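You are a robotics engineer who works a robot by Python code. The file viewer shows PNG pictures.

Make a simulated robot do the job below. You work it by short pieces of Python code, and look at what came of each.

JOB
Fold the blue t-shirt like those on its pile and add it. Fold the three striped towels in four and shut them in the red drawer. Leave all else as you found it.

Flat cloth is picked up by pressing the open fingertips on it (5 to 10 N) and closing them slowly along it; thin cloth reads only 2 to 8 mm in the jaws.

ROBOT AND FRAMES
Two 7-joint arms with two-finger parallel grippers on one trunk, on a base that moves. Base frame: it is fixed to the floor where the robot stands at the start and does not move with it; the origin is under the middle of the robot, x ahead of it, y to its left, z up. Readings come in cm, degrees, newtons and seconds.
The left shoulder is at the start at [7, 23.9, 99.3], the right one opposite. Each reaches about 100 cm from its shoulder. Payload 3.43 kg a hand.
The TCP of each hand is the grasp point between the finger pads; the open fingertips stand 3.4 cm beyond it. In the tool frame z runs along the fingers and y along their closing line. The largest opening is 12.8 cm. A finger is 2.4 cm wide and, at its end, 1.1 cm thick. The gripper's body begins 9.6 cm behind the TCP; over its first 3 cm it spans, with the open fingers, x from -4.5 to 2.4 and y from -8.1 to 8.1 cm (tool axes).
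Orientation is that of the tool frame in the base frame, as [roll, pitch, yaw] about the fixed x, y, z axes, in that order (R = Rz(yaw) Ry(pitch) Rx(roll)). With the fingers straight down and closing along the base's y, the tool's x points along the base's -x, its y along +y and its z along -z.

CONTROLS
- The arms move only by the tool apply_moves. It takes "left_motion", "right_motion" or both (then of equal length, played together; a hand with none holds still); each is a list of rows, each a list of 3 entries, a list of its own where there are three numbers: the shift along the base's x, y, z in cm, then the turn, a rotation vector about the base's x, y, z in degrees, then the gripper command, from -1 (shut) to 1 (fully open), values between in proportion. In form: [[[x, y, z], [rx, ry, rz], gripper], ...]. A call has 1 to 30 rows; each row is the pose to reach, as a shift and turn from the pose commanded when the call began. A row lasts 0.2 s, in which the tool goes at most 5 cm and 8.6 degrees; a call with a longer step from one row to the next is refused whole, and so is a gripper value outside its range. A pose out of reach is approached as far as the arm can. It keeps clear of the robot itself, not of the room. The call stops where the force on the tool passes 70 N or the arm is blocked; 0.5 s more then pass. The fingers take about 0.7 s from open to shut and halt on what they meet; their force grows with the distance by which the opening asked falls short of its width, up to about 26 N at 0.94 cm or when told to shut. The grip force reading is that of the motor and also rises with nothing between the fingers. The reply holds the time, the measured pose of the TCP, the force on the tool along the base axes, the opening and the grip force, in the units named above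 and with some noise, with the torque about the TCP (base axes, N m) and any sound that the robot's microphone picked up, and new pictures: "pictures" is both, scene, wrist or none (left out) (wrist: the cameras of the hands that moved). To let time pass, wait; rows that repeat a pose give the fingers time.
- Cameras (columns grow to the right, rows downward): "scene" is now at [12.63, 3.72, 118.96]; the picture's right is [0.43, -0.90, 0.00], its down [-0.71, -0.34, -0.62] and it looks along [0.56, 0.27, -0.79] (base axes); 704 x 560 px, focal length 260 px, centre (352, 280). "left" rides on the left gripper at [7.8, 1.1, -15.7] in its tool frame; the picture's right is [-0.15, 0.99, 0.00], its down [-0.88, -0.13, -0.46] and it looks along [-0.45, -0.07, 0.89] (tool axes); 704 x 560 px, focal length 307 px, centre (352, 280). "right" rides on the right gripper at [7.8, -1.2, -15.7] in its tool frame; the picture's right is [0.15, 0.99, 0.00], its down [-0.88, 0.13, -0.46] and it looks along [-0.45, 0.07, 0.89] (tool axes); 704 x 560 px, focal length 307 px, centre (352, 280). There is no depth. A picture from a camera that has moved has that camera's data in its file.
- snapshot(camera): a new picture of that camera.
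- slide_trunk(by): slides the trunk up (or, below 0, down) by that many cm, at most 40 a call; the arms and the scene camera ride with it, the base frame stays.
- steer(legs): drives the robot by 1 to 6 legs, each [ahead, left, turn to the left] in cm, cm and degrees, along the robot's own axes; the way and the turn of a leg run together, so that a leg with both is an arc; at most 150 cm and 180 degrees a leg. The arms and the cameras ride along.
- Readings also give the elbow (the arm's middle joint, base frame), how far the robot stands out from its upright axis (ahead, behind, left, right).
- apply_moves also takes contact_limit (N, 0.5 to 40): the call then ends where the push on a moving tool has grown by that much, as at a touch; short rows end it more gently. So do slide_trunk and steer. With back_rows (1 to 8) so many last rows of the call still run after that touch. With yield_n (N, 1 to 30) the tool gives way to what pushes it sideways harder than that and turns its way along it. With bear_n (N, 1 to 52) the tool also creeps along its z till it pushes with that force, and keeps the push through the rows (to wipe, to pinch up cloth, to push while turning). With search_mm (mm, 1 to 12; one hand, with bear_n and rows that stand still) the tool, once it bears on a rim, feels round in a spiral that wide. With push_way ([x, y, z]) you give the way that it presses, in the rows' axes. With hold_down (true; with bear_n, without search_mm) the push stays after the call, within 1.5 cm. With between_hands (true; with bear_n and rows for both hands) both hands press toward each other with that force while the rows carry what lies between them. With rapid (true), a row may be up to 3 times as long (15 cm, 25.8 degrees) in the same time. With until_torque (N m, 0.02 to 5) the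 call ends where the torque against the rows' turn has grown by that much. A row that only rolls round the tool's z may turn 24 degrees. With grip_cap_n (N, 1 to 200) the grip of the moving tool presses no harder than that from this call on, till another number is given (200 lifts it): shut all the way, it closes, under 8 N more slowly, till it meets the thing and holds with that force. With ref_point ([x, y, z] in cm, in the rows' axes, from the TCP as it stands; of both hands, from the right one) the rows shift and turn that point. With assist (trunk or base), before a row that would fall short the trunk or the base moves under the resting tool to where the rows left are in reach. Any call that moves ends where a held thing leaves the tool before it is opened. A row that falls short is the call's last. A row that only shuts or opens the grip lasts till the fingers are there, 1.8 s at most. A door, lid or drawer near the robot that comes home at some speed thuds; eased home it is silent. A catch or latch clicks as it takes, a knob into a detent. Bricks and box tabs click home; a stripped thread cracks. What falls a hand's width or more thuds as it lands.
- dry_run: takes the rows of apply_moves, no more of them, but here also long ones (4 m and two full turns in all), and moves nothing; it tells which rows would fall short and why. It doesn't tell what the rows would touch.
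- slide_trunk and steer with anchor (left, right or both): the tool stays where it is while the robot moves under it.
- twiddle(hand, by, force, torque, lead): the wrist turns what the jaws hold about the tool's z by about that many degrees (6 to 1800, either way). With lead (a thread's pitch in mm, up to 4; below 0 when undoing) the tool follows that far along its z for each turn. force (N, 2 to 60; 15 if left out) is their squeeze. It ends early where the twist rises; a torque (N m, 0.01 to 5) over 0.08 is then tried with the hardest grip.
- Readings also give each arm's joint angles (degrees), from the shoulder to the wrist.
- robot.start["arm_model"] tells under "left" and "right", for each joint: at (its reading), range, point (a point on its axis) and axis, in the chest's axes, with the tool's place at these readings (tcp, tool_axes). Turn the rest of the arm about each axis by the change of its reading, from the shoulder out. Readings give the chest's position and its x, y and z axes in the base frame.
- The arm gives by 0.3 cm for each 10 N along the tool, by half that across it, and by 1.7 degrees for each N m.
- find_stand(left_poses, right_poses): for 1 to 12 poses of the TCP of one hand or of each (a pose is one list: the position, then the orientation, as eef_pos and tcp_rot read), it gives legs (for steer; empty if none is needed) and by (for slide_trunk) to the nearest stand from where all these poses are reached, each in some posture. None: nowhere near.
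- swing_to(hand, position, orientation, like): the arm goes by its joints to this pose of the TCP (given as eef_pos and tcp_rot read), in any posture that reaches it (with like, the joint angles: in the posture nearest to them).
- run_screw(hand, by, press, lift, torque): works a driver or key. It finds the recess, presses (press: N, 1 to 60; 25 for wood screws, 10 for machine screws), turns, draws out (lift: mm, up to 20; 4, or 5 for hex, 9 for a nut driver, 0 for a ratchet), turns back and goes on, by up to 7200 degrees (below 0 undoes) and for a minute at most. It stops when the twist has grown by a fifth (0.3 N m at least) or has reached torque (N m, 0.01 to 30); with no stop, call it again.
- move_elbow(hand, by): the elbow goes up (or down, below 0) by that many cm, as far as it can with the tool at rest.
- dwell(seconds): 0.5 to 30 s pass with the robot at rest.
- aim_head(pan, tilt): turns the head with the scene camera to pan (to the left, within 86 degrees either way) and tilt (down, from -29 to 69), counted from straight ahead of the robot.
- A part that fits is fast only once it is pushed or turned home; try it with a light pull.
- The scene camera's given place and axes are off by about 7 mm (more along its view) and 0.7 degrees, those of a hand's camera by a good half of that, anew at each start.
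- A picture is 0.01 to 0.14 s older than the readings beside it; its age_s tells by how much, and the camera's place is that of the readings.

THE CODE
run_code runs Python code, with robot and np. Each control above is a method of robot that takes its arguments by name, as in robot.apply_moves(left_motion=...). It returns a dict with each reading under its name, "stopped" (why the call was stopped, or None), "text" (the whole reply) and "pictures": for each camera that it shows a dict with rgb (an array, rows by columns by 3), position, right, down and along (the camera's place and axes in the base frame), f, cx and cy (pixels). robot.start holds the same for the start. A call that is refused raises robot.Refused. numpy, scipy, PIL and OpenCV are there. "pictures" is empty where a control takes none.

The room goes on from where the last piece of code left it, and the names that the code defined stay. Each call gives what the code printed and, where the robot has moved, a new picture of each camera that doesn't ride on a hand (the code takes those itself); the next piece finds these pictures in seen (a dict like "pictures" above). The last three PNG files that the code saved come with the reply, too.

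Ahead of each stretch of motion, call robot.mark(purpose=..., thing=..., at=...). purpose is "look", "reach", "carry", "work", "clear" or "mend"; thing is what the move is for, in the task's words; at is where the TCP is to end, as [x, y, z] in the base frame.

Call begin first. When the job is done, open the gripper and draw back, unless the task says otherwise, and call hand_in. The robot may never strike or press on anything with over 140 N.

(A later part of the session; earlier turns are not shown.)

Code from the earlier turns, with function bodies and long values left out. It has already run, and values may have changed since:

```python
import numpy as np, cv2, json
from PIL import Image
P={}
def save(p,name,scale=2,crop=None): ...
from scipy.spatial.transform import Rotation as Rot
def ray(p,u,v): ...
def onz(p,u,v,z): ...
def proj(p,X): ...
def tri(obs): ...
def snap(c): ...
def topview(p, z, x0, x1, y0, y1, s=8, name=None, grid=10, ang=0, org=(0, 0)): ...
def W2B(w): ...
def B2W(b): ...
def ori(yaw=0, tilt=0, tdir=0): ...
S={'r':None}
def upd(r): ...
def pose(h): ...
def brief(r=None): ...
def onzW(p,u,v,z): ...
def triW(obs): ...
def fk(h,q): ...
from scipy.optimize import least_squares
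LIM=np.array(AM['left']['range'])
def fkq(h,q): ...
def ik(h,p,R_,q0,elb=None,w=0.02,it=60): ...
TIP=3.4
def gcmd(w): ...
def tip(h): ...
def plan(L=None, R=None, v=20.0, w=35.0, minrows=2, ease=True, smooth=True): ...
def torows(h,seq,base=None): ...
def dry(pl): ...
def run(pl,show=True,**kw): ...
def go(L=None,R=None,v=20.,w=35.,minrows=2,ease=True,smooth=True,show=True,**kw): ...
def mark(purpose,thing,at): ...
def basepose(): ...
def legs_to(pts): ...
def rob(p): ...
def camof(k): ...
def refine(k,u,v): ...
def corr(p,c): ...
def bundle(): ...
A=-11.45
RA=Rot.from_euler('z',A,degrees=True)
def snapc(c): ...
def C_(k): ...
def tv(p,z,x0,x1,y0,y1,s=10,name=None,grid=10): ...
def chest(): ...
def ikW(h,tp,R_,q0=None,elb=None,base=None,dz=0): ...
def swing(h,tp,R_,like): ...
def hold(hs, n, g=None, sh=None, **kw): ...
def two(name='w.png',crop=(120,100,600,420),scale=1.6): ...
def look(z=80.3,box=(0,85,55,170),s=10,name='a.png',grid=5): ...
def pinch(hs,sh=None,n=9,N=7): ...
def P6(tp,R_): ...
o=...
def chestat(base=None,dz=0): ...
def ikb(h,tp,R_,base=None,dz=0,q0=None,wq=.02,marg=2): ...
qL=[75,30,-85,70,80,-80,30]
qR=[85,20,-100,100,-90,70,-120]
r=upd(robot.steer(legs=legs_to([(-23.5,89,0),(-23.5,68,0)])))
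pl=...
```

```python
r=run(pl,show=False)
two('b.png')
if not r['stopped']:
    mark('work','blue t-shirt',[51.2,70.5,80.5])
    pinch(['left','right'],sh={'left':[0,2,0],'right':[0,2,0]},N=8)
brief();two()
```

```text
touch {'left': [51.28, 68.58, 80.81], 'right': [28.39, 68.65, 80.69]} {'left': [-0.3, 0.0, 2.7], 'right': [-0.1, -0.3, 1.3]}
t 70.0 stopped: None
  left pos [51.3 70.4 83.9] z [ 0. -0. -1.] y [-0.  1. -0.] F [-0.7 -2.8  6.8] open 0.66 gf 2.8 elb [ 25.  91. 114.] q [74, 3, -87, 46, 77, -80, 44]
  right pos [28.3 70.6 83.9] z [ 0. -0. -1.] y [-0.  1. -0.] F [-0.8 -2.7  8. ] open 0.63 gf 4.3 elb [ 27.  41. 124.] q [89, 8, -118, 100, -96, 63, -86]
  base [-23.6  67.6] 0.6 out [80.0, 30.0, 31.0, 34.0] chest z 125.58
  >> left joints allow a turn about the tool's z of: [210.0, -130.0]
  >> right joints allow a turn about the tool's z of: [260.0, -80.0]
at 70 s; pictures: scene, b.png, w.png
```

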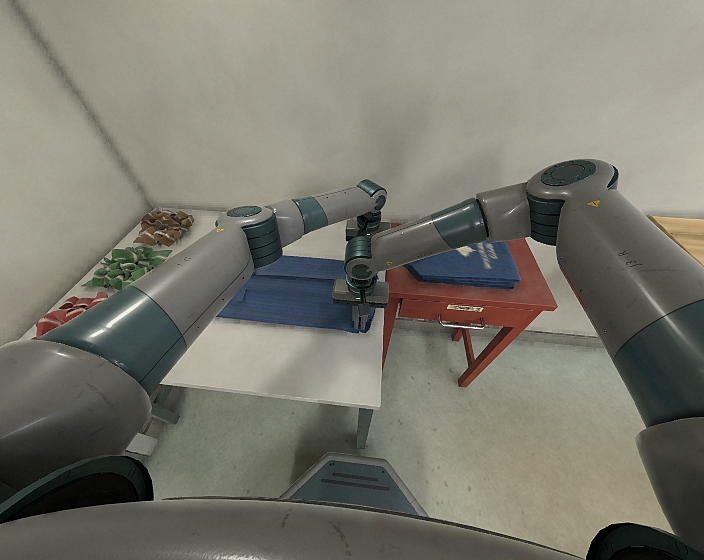

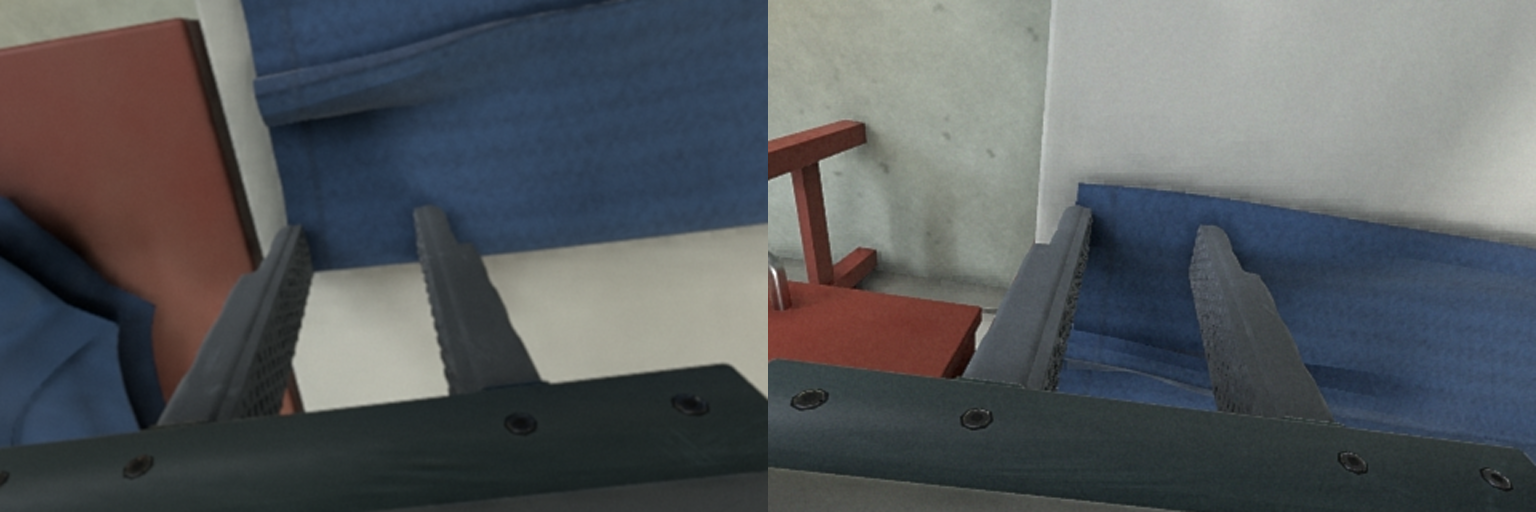

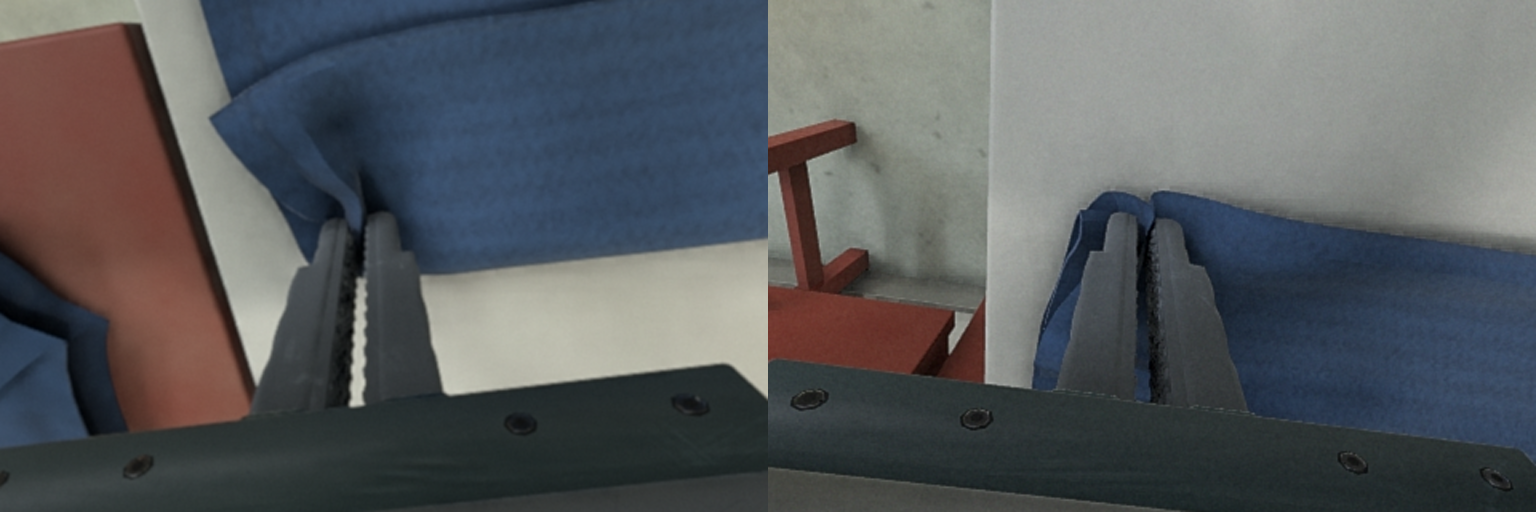

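```python
mark('work','blue t-shirt',[51.2,128.5,83.5])
go(L=[([51.3,70.6,81.5],None,0),([51.4,74,88],None,0),([51.5,80,97],None,0)],R=[([28.3,70.8,81.5],None,0),([28.2,74,88],None,0),([28.1,80,97],None,0)],v=12)
two(crop=(0,0,704,420),scale=1.1);P['s']=snapc('scene');save(P['s'],'a.png',scale=4,crop=(200,180,450,380))
```

```text
t 73.5 stopped: None
  left pos [ 51.5  80.2 100. ] z [-0. -0. -1.] y [-0.  1. -0.] F [-0.1 -0.3  0.5] open 0.42 gf 26.2 elb [ 25. 102. 122.] q [84, 17, -81, 64, 82, -94, 46]
  right pos [ 28.1  80.1 100.1] z [ 0. -0. -1.] y [-0.  1. -0.] F [ 0.1 -0.6 -0.5] open 0.24 gf 26.3 elb [ 26.  47. 133.] q [101, 0, -106, 95, -80, 74, -87]
  base [-23.6  67.6] 0.8 out [81.0, 30.0, 42.0, 30.0] chest z 125.56
  >> left joints allow a turn about the tool's z of: [210.0, -130.0]
  >> right joints allow a turn about the tool's z of: [280.0, -80.0]
at 74 s; pictures: scene, w.png, a.png
```

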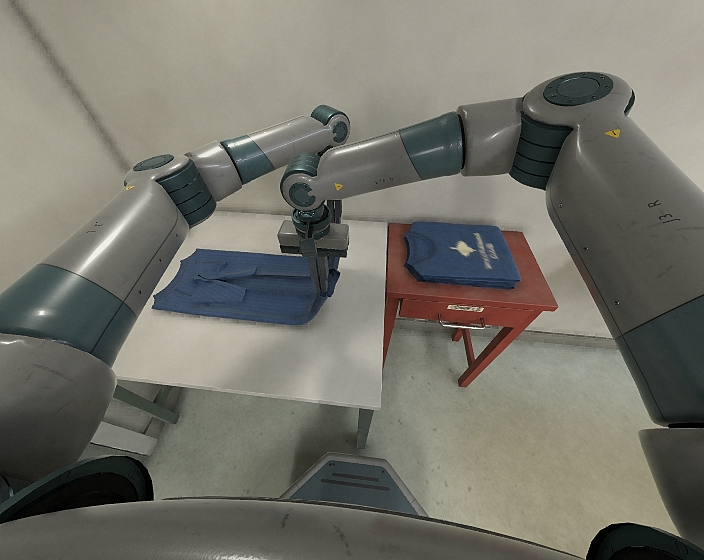

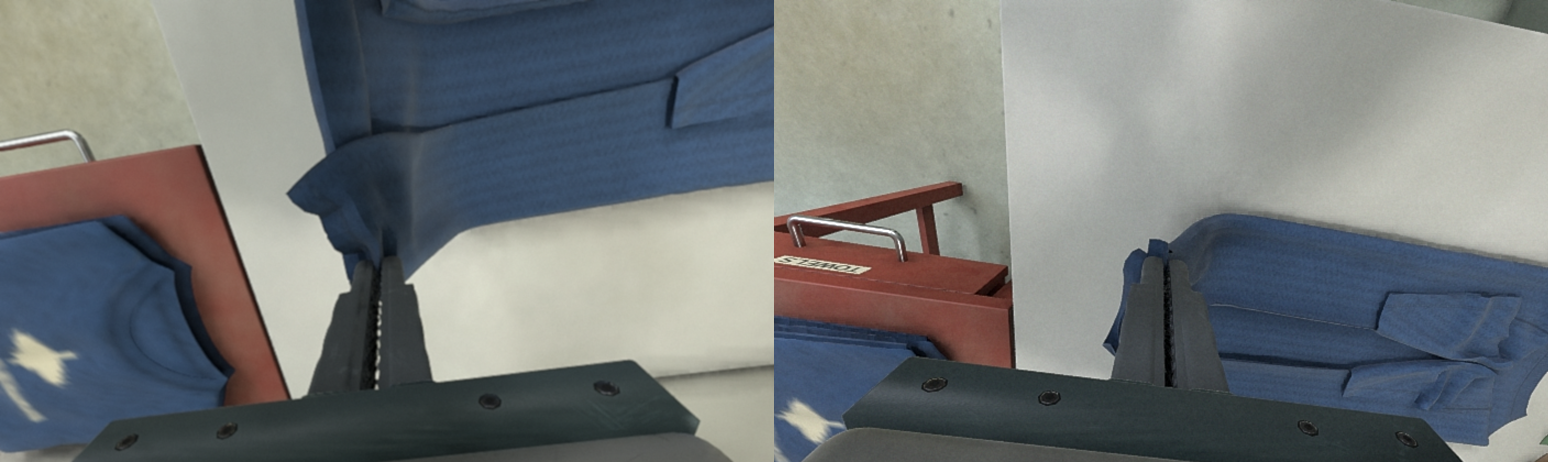

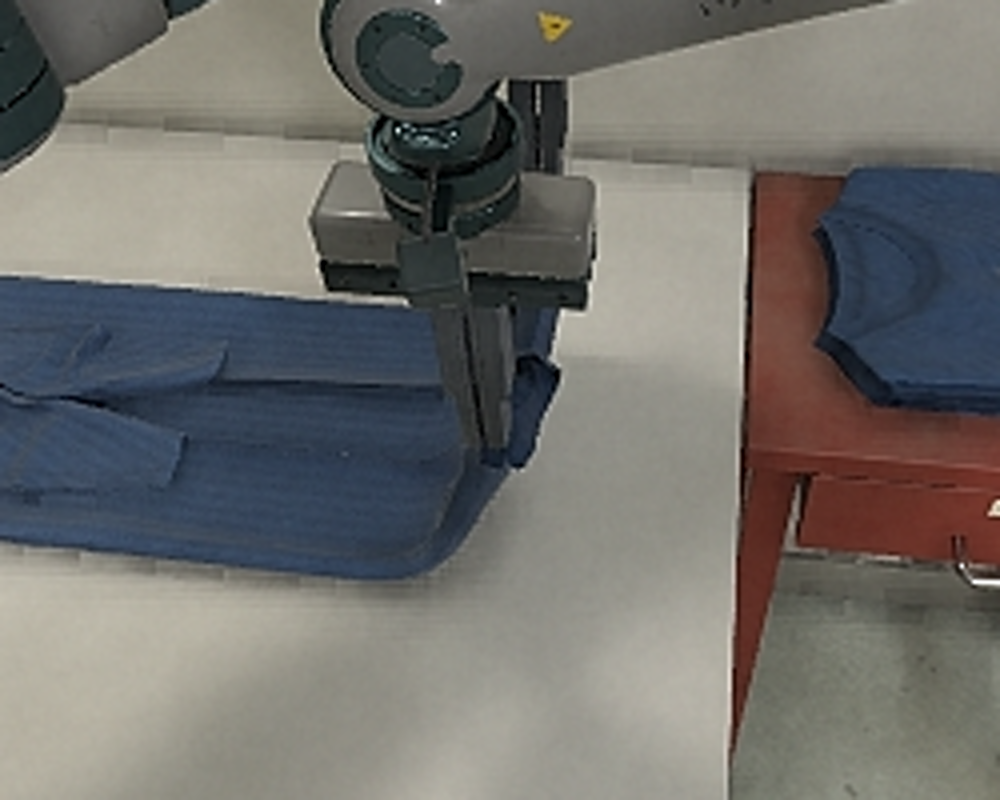

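```python
(x,y),hd=basepose()
r=upd(robot.steer(legs=legs_to([(x,105.5,hd)])));brief()
two(crop=(0,0,704,420),scale=1.1);look()
```

```text
t 76.5 stopped: None
  left pos [ 51.4 120.  100. ] z [-0.   -0.01 -1.  ] y [-0.01  1.   -0.01] F [-0.5 -0.2 -0.3] open 0.42 gf 26.1 elb [ 25. 142. 122.] q [84, 17, -81, 64, 82, -94, 46]
  right pos [ 28.1 119.8 100.1] z [-0. -0. -1.] y [-0.01  1.   -0.  ] F [ 0.2 -0.2 -0.2] open 0.24 gf 25.8 elb [ 26.  87. 133.] q [101, 0, -106, 96, -80, 73, -87]
  base [-23.3 107.2] 0.8 out [80.0, 30.0, 42.0, 30.0] chest z 125.56
at 77 s; pictures: scene, w.png, a.png
```

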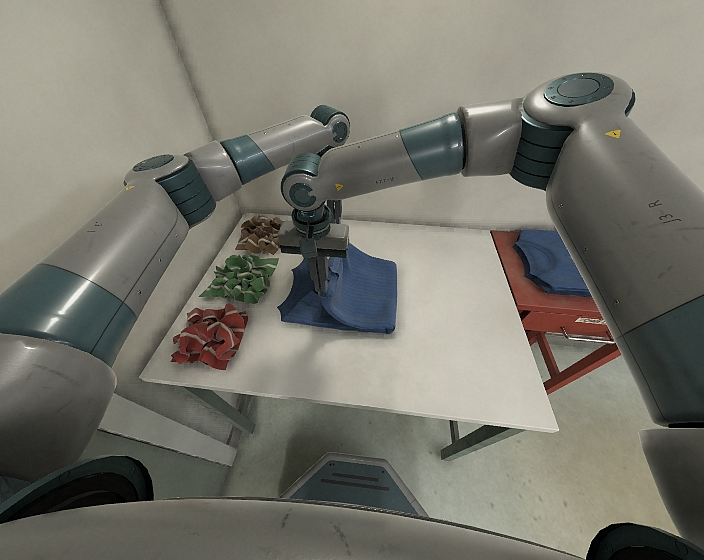

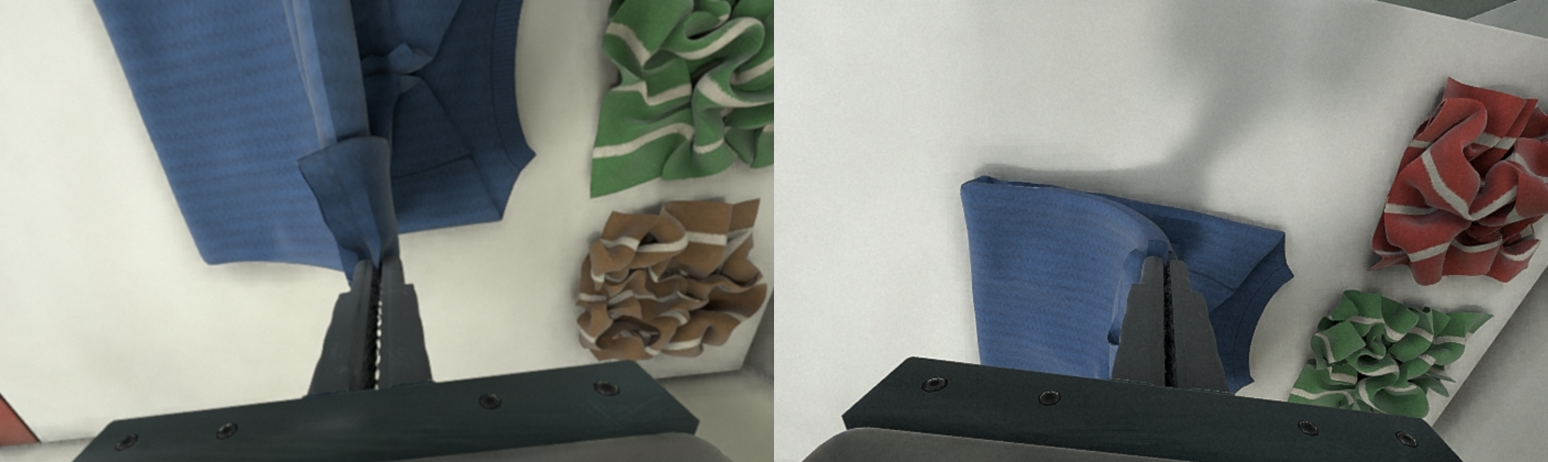

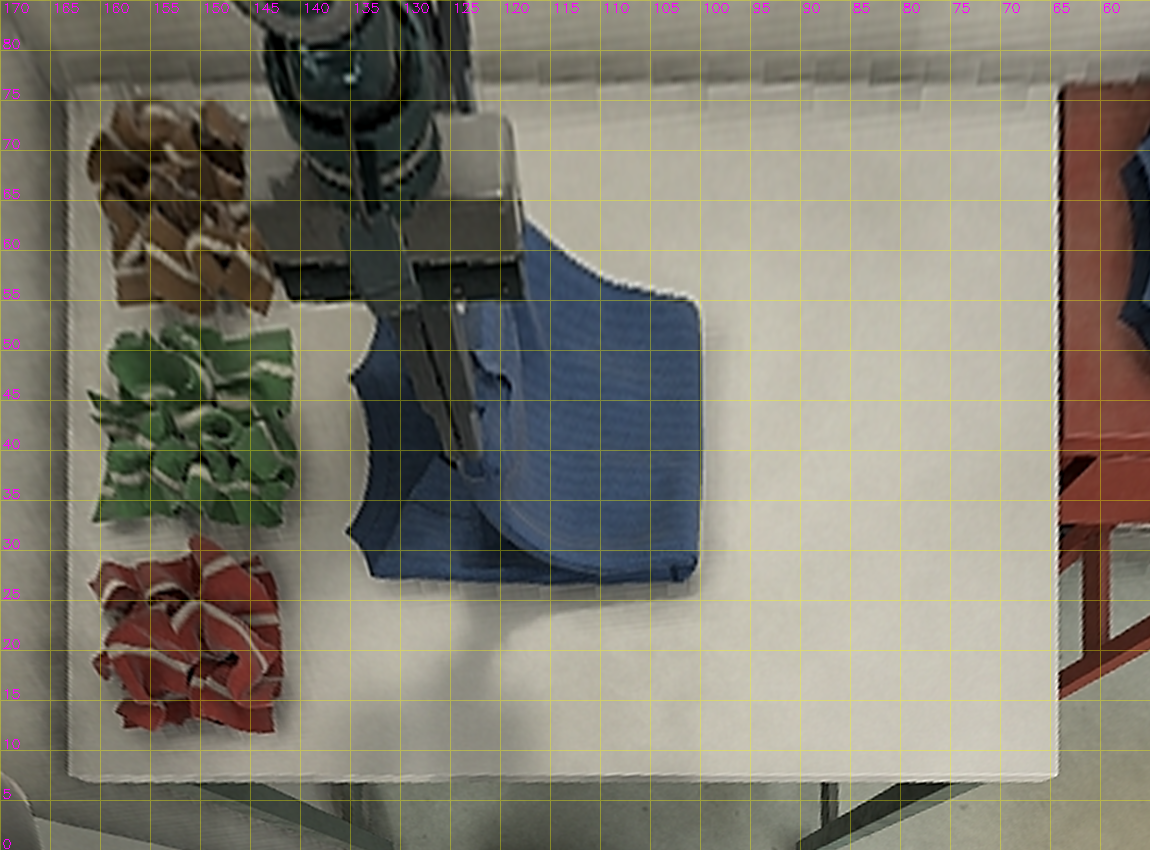

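```python
pl=plan(L=[([51.5,124.3,90.5],None,0),([51.6,127.8,83.2],ori(0,8,-90),0)],R=[([28.4,124.3,90.5],None,0),([28.6,127.8,83.2],ori(0,4,-90),0)],v=12)
dry(pl);r=run(pl,show=False)
mark('clear','blue t-shirt',[50,127,91])
go(L=[([51.6,129,83.6],None,4),([50,127,92],ori(0),4.5)],R=[([28.6,129,83.6],None,4),([29,126,92],ori(0),4.5)],v=14)
two(crop=(0,0,704,420),scale=1.1);look(z=81.5)
```

```text
DRY 9 every row is in reach
t 81.5 stopped: None
  left pos [ 50.1 127.1  95.3] z [-0.01 -0.   -1.  ] y [ 0.  1. -0.] F [ 0.7 -0.3 -0.5] open 4.41 gf 0.0 elb [ 23. 147. 120.] q [80, 26, -82, 70, 81, -91, 43]
  right pos [ 29.1 126.1  95.4] z [ 0. -0. -1.] y [-0.  1. -0.] F [ 0.3 -0.5 -0.2] open 4.35 gf 0.0 elb [ 26.  94. 129.] q [96, -9, -108, 83, -82, 72, -90]
  base [-23.3 107.2] 0.8 out [79.0, 30.0, 48.0, 31.0] chest z 125.6
  >> left joints allow a turn about the tool's z of: [210.0, -130.0]
  >> right joints allow a turn about the tool's z of: [270.0, -80.0]
at 82 s; pictures: scene, w.png, a.png
```

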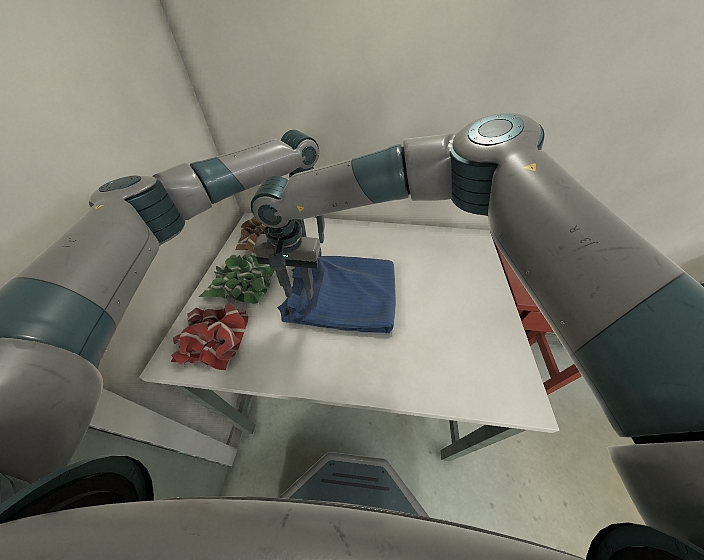

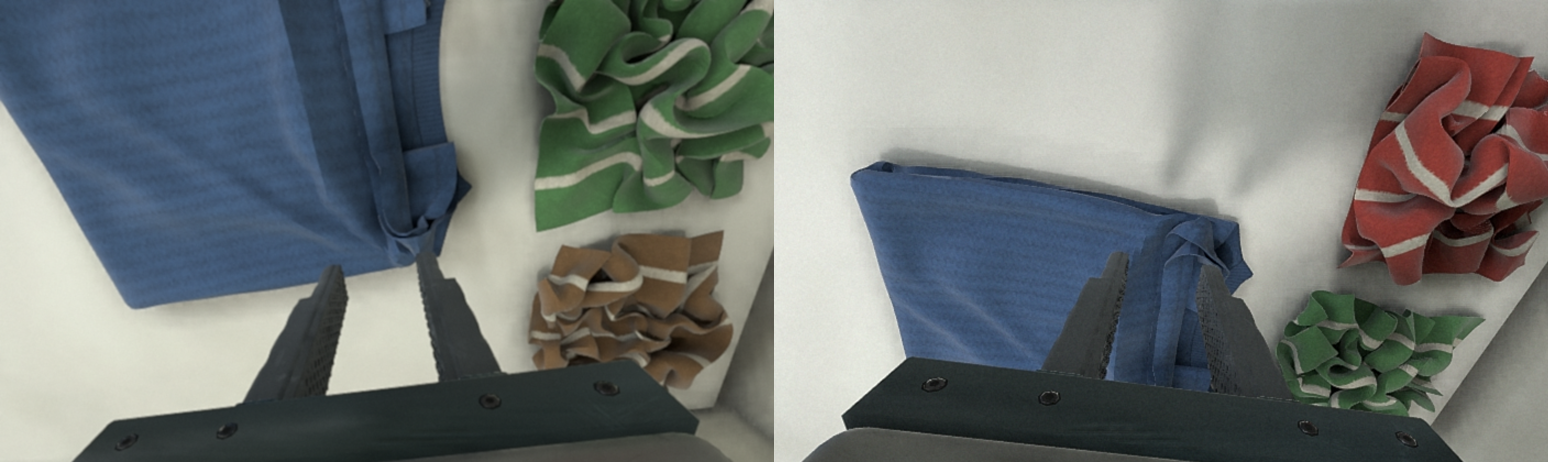

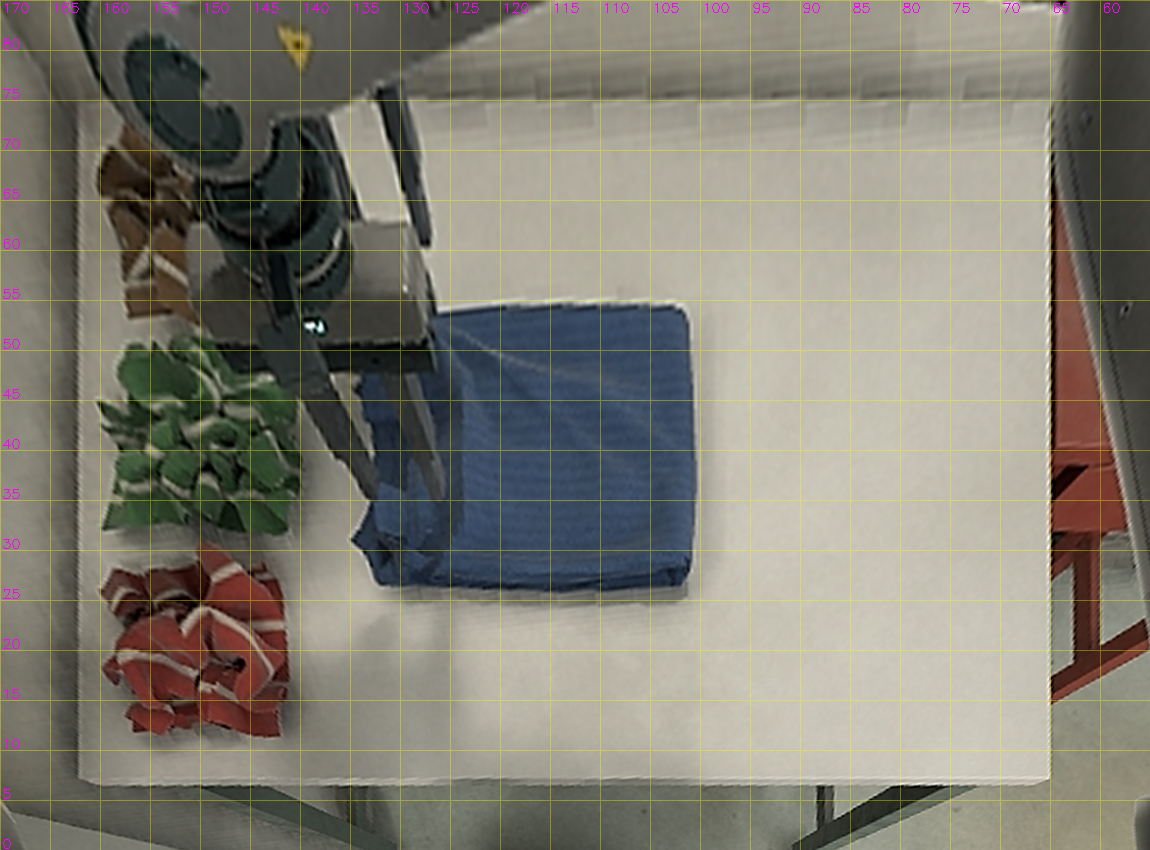

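```python
def onplaneW(p,u,v,ax,val):
    o,d=ray(p,u,v);o=B2W(o);d=B2W(d);return (o+d*(val-o[ax])/d[ax]).round(1)
print('camera block corners (hand at y 120.5, tcp z 99.5)',[onplaneW(C_('s4'),u,v,0,16.8) for u,v in ((262,262),(252,276),(252,254))])
o=ori(0,10,90)
mark('reach','blue t-shirt',[30,102,80.6])
pl=plan(L=[([46,127,92],ori(0),4.8),([33,116,90],ori(0,5,90),4.8),([30,102.5,86],o,4.8)],R=[([33,104,92],ori(0),4.8),([47,100,90],ori(0,5,90),4.8),([50.8,102.5,86],o,4.8)],v=18)
dry(pl);run(pl)
two(crop=(0,0,704,420),scale=1.1)
a=tv(P['l'],81.3,20,60,92,122,s=16,grid=5);b=tv(P['r'],81.3,20,60,92,122,s=16,grid=5)
Image.fromarray(np.hstack([a,b])).save('b.png')
```

```text
camera block corners (hand at y 120.5, tcp z 99.5) [array([ 16.8, 111.9, 114.8]), array([ 16.8, 114.6, 111.1]), array([ 16.8, 113. , 116.4])]
DRY 17 every row is in reach
t 86.7 stopped: None
  left pos [ 30.  101.8  89.4] z [ 0.01  0.18 -0.98] y [0.   0.98 0.18] F [ 0.5 -0.3  0.6] open 4.71 gf 0.1 elb [ 25. 131. 114.] q [75, 4, -90, 92, 74, -100, 88]
  right pos [ 50.7 101.8  89.4] z [ 0.    0.17 -0.99] y [-0.    0.99  0.17] F [ 0.1 -0.5  0.1] open 4.65 gf 0.0 elb [ 26.  76. 122.] q [87, 15, -107, 63, -78, 66, -134]
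  base [-23.3 107.2] 0.8 out [80.0, 30.0, 31.0, 40.0] chest z 125.5
  >> left joints allow a turn about the tool's z of: [260.0, -90.0]
  >> right joints allow a turn about the tool's z of: [320.0, -30.0]
at 87 s; pictures: scene, w.png, b.png
```

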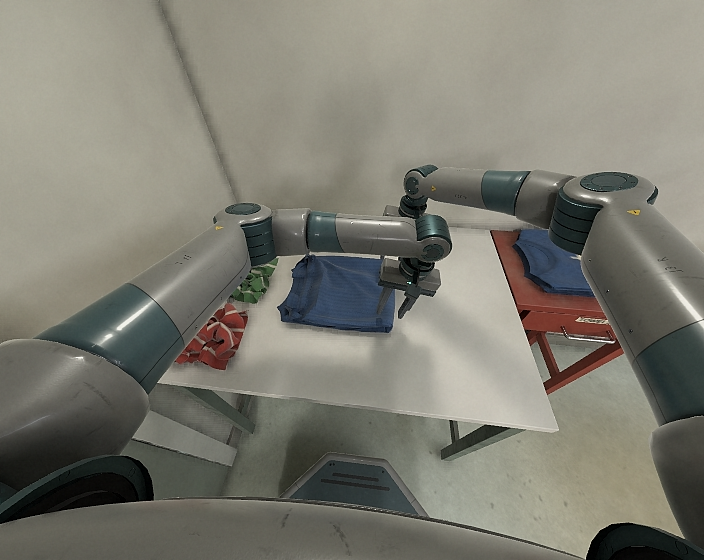

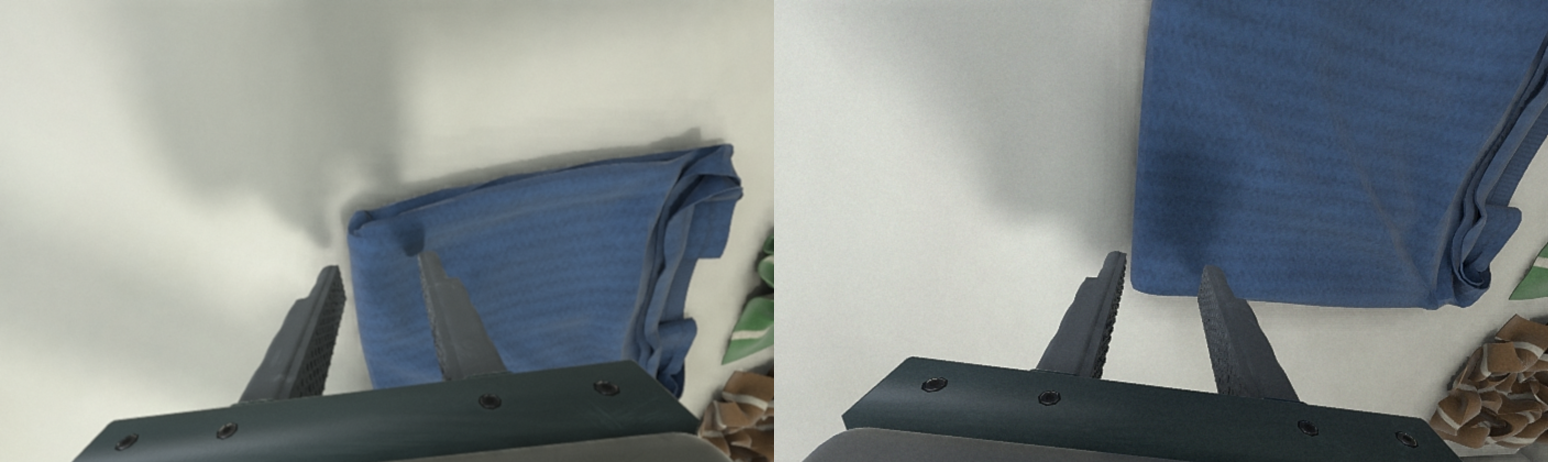

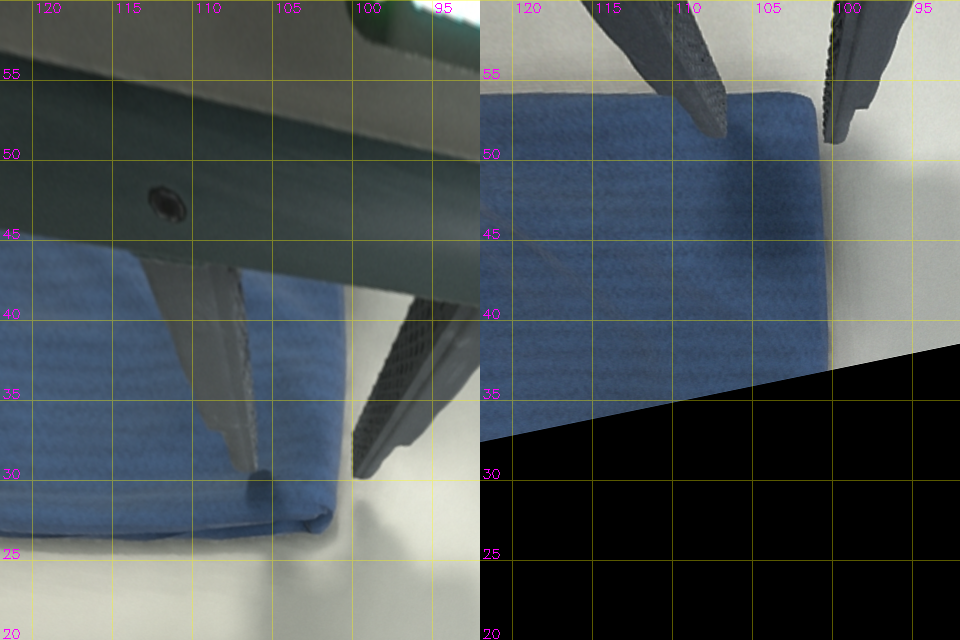

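```python
go(L=[([30,102.2,81.3],None,4.8)],R=[([50.8,102.2,81.3],None,4.8)],v=10,show=False)
pinch(['left','right'],sh={'left':[0,1.9,0],'right':[0,1.9,0]},N=8)
brief();two()
```

```text
touch {'left': [29.93, 102.34, 80.71], 'right': [50.84, 102.33, 80.67]} {'left': [0.5, -0.4, 2.2], 'right': [-1.7, -2.0, 9.3]}
t 92.5 stopped: None
  left pos [ 30.  103.6  84.1] z [ 0.01  0.18 -0.98] y [0.   0.98 0.18] F [ 0.4 -3.   7. ] open 0.87 gf 21.1 elb [ 24. 133. 111.] q [71, 6, -93, 91, 69, -96, 85]
  right pos [ 50.8 103.5  84.1] z [ 0.    0.18 -0.98] y [-0.    0.98  0.18] F [-0.7 -2.8  6.9] open 0.84 gf 22.8 elb [ 26.  79. 119.] q [82, 11, -107, 56, -79, 63, -136]
  base [-23.3 107.2] 0.8 out [80.0, 30.0, 31.0, 38.0] chest z 125.5
  >> left joints allow a turn about the tool's z of: [260.0, -100.0]
  >> right joints allow a turn about the tool's z of: [320.0, -30.0]
at 93 s; pictures: scene, w.png
```

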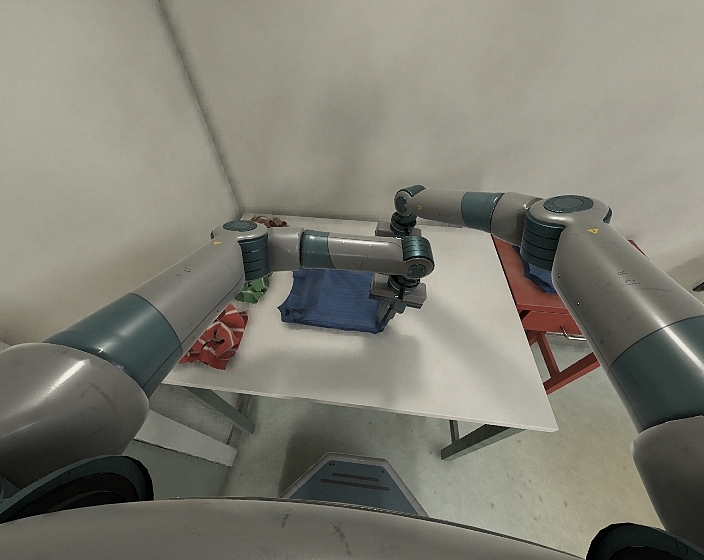

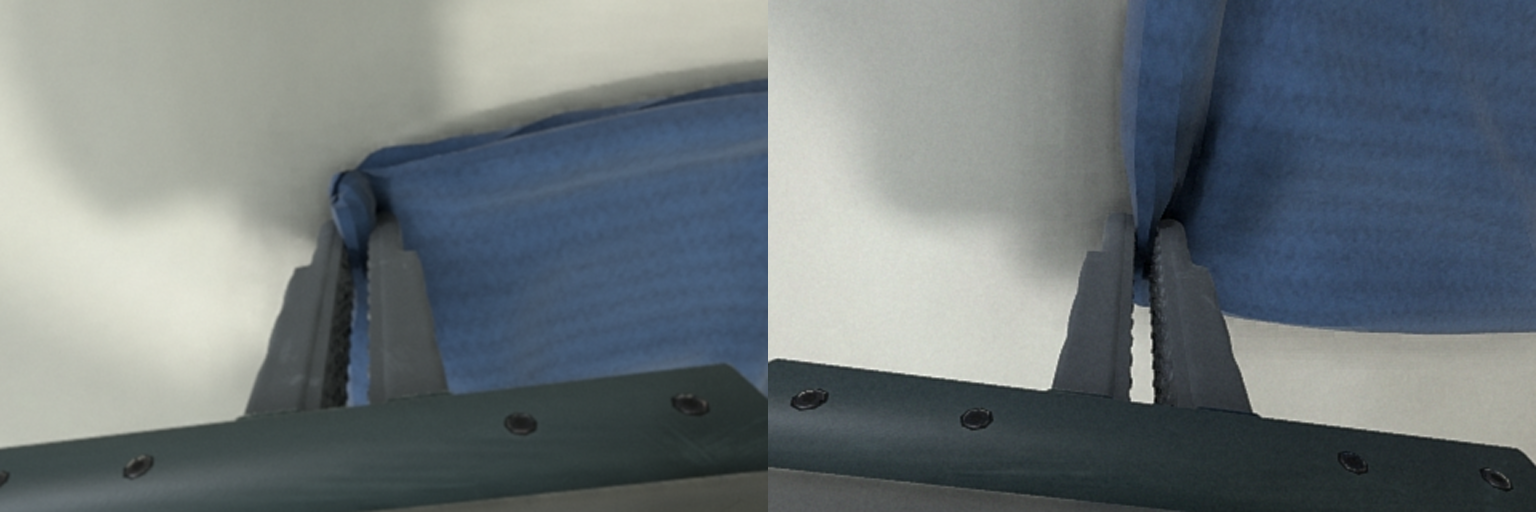

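```python
mark('carry','blue t-shirt',[71.8,24.5,86])
pl=plan(L=[([29.9,104.5,83],None,0),([29.8,110,100],ori(0),0)],R=[([50.8,104.5,83],None,0),([50.8,110,100],ori(0),0)],v=14)
dry(pl);r=run(pl,show=False)
if not r['stopped']: r=upd(robot.slide_trunk(by=20))
brief();two(crop=(0,0,704,420),scale=1.1)
def turnwp(c,rad,a0,a1,n,z,yaw0,tilt=None):
    L=[];R=[]
    for i in range(1,n+1):
        t=i/n;a=a0+(a1-a0)*t;cc=np.array(c(t),float);d=np.array([np.cos(np.radians(a)),np.sin(np.radians(a)),0])*rad
        o=ori(yaw0+(a1-a0)*t,0 if tilt is None else tilt(t))
        L.append((cc+d,o,0));R.append((cc-d,o,0))
    return L,R
L,R=turnwp(lambda t:[40.3-6*np.sin(t*np.pi/2),110-3*t,120],10.5,180,0,12,120,0)
pl=plan(L=L,R=R,w=38);dry(pl)
```

```text
DRY 10 every row is in reach
t 100.2 stopped: None
  left pos [ 29.8 110.1 123. ] z [-0.  0. -1.] y [0. 1. 0.] F [ 0.7 -0.2 -1.1] open 0.81 gf 20.2 elb [ 24. 143. 142.] q [85, 20, -81, 109, 87, -98, 88]
  right pos [ 50.8 110.3 123. ] z [-0. -0. -1.] y [ 0.  1. -0.] F [-0.9 -0.6 -0.7] open 0.78 gf 21.4 elb [ 27.  86. 151.] q [98, 1, -106, 54, -74, 82, -129]
  base [-23.3 107.2] 0.8 out [80.0, 30.0, 42.0, 31.0] chest z 145.56
DRY 26 every row is in reach
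at 101 s; pictures: scene, w.png
```

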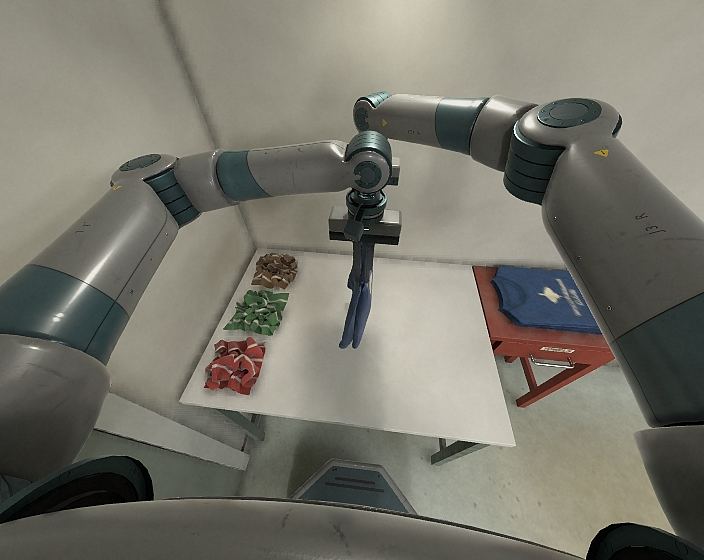

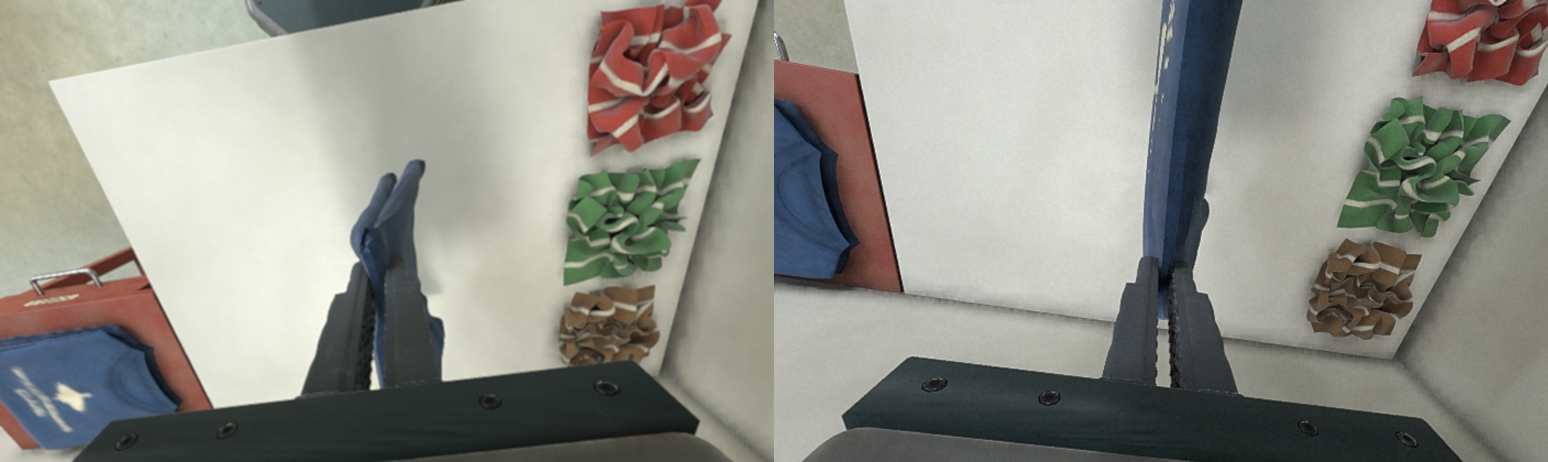

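```python
L,R=turnwp(lambda t:[40.3-3*np.sin(t*np.pi/2),110-3*t,120],10.45,180,0,12,120,0,tilt=lambda t:14*max(0,(t-.6)/.4))
pl=plan(L=L,R=R,w=36);dry(pl);r=run(pl)
two(crop=(0,0,704,420),scale=1.1)
qL=S['r']['left_joint angles'];qR=S['r']['right_joint angles']
for b in [(2,30,0),(4,34,0),(0,38,0)]:
    for h,tp,q0,tl in (('left',[71.8,55,114],qL,0),('right',[51,55,114],qR,0),('left',[71.8,25,86],qL,25),('right',[51,25,86],qR,25)):
        o=Rot.from_euler('x',0,degrees=True)*ori(-180,18)
        o=Rot.from_euler('x',tl,degrees=True)*o
        q,e,pts=ikb(h,tp,o,b,q0=q0);print(b,h,q.round(0),round(e,2),pts[3].round(0),o.apply([0,0,1]).round(2))
```

```text
DRY 28 every row is in reach
t 107.1 stopped: None
  left pos [ 46.9 106.9 123.3] z [ 0.24 -0.   -0.97] y [ 0. -1.  0.] F [-1.6 -0.3 -0.4] open 0.78 gf 19.7 elb [ 26. 137. 145.] q [90, 12, -88, 83, 76, -87, -110]
  right pos [ 26.  106.9 123.4] z [ 0.24 -0.   -0.97] y [ 0. -1.  0.] F [ 0.7 -1.4 -1.6] open 0.69 gf 19.7 elb [ 22.  79. 165.] q [120, 10, -121, 123, -92, 58, 110]
  base [-23.3 107.2] 0.8 out [76.0, 30.0, 36.0, 37.0] chest z 145.58
  >> left joints allow a turn about the tool's z of: [60.0, -300.0]
  >> right joints allow a turn about the tool's z of: [60.0, -280.0]
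(2, 30, 0) left [  84.   44.  -90.  100.   70.  -77. -121.] 0.0 [ 42.  81. 142.] [ 0.31  0.   -0.95]
(2, 30, 0) right [ 102.  -21. -110.   89.  -96.   73.  111.] 0.0 [ 48.  24. 152.] [ 0.31  0.   -0.95]
(2, 30, 0) left [  58.  -21.  -98.   24.   43.  -74. -122.] 0.04 [ 42.  35. 125.] [ 0.31  0.4  -0.86]
(2, 30, 0) right [  64.   32. -120.  110. -161.   42.  119.] 0.0 [ 43. -14. 127.] [ 0.31  0.4  -0.86]
(4, 34, 0) left [  84.   41.  -91.  104.   68.  -79. -114.] 0.0 [ 46.  84. 142.] [ 0.31  0.   -0.95]
(4, 34, 0) right [ 111.  -20. -117.   99.  -91.   62.  118.] 0.0 [ 48.  27. 158.] [ 0.31  0.   -0.95]
(4, 34, 0) left [  55.  -21.  -90.   30.   33.  -79. -120.] 0.99 [ 43.  39. 123.] [ 0.31  0.4  -0.86]
(4, 34, 0) right [  59.   39. -115.  113. -162.   42.  112.] 0.0 [ 41. -15. 126.] [ 0.31  0.4  -0.86]
(0, 38, 0) left [  84.   34.  -91.   95.   69.  -78. -116.] 0.0 [ 45.  83. 142.] [ 0.31  0.   -0.95]
(0, 38, 0) right [ 111.  -14. -119.  100.  -93.   60.  114.] 0.0 [ 46.  27. 159.] [ 0.31  0.   -0.95]
(0, 38, 0) left [  57.  -21.  -90.   29.   33.  -71. -121.] 4.45 [ 40.  43. 124.] [ 0.31  0.4  -0.86]
(0, 38, 0) right [  65.   41. -119.  108. -157.   33.  109.] 0.0 [ 37. -12. 130.] [ 0.31  0.4  -0.86]
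at 108 s; pictures: scene, w.png
```

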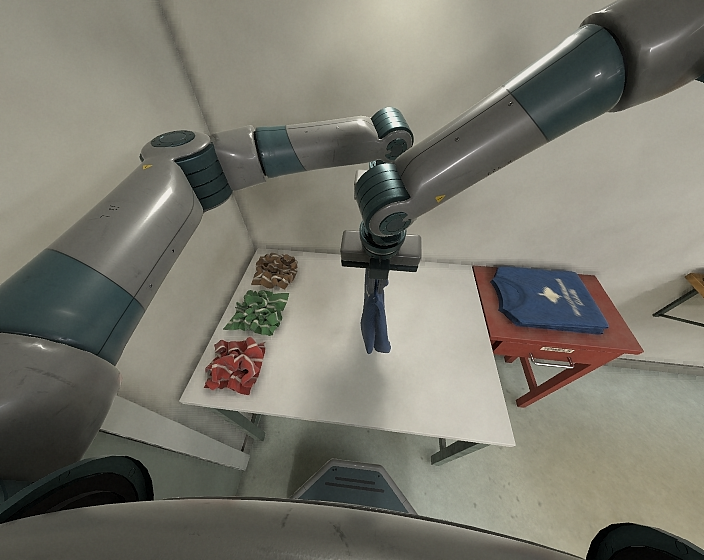

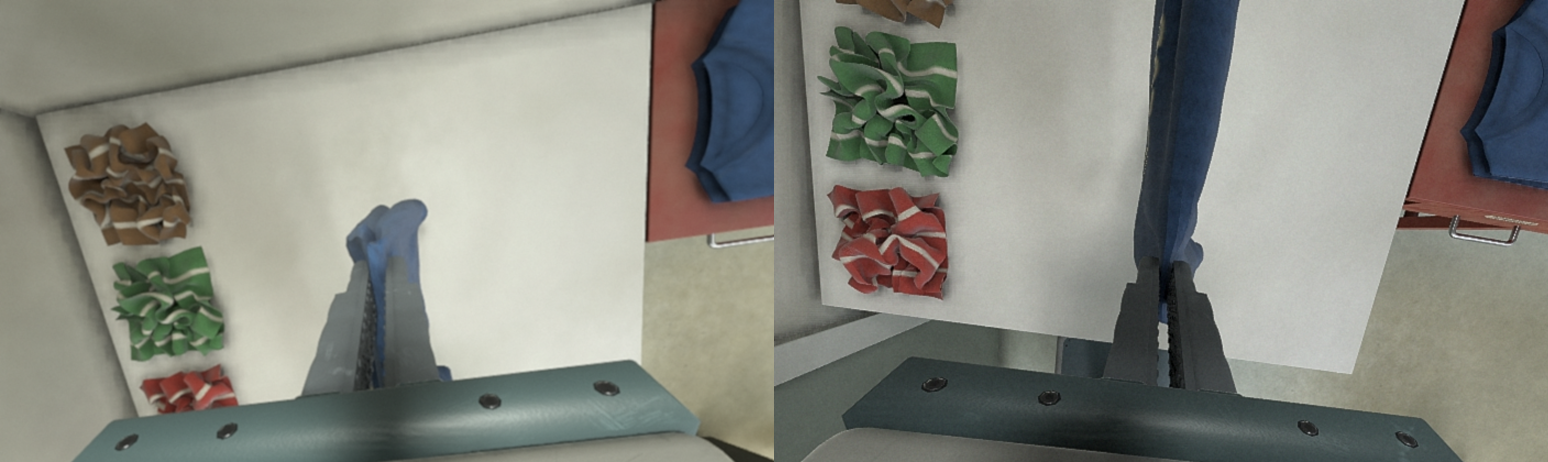

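```python
r=upd(robot.steer(legs=legs_to([(-23.5,42,0),(-14,32,0),(-2.5,31.5,0)])));brief()
two(crop=(0,0,704,420),scale=1.1)
look(z=83.2,box=(30,85,0,80),s=12)
```

```text
t 117.9 stopped: None
  left pos [ 67.5  28.8 123.2] z [ 0.24 -0.01 -0.97] y [-0.02 -1.    0.  ] F [-0.8 -0.9 -0.3] open 0.78 gf 19.9 elb [ 47.  60. 145.] q [90, 12, -88, 82, 76, -87, -110]
  right pos [ 46.7  29.2 123.3] z [ 0.24 -0.01 -0.97] y [-0.02 -1.    0.  ] F [ 0.3 -1.1 -1.5] open 0.69 gf 18.9 elb [ 42.   1. 165.] q [120, 10, -121, 123, -92, 58, 110]
  base [-2.7 30.1] -0.2 out [76.0, 30.0, 36.0, 37.0] chest z 145.58
at 120 s; pictures: scene, w.png, a.png
```

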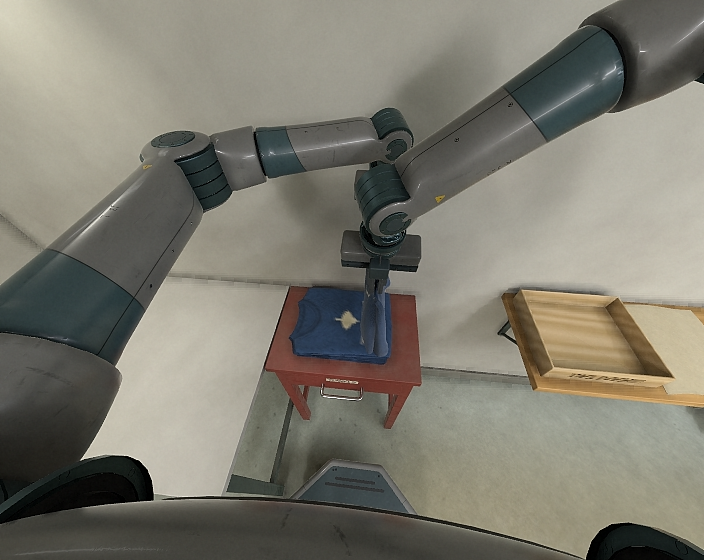

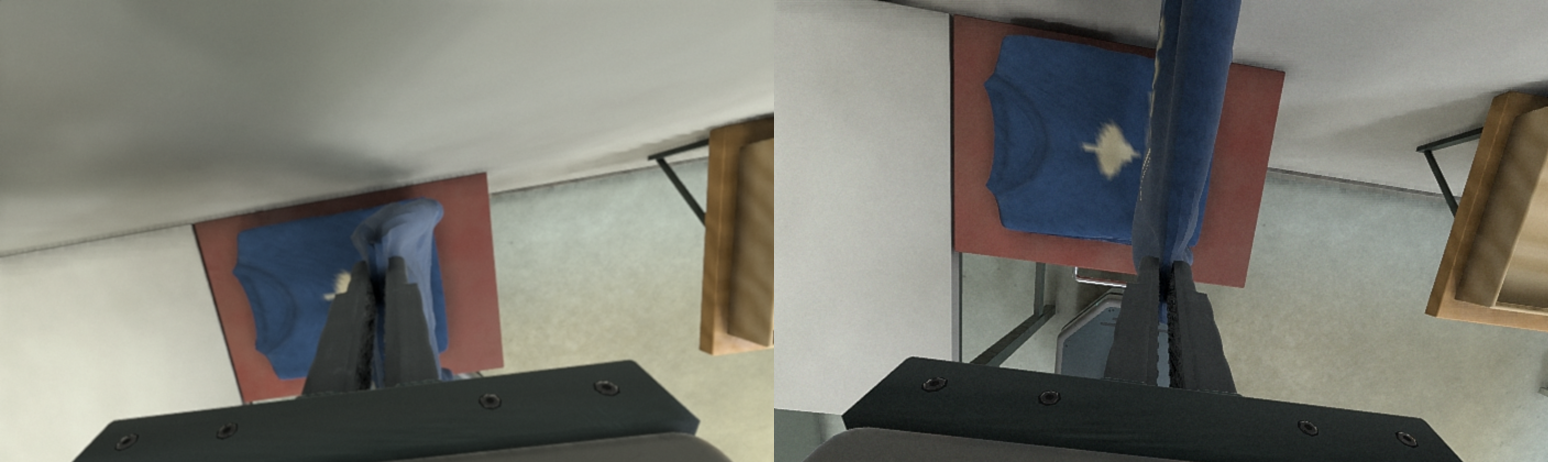

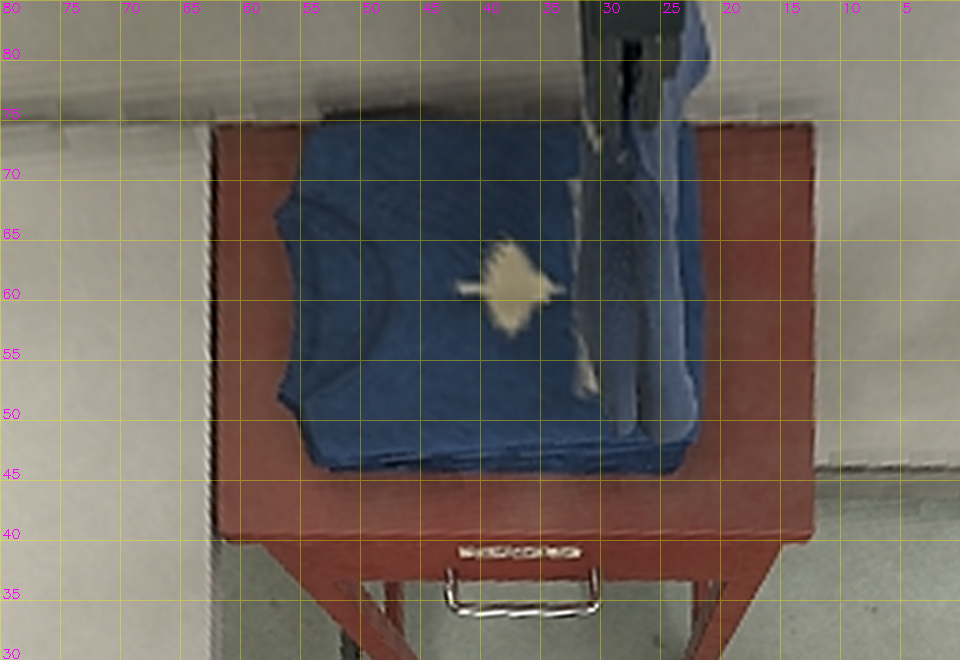

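```python
save(P['s'],'a.png',scale=8,crop=(320,260,420,380))
print([onplaneW(P['s'],u,v,0,44.5) for u,v in ((368,354),(380,357))])
def orr(tilt,roll): return Rot.from_euler('x',roll,degrees=True)*ori(-180,tilt)
xl,xr=71.6,50.75
pts=[(45,120,0),(55.5,118,0),(56,115,0),(50,112.3,2),(42,106,6),(34,98,10),(28,90.5,13),(25.2,86,15)]
pl=plan(L=[([xl,y,z],orr(19,ro),0) for y,z,ro in pts],R=[([xr,y,z],orr(19,ro),0) for y,z,ro in pts],v=14);dry(pl)
```

```text
[array([44.5, 29.4, 92.3]), array([44.5, 25.7, 91. ])]
DRY 29 every row is in reach
at 121 s; pictures: scene, a.png
```

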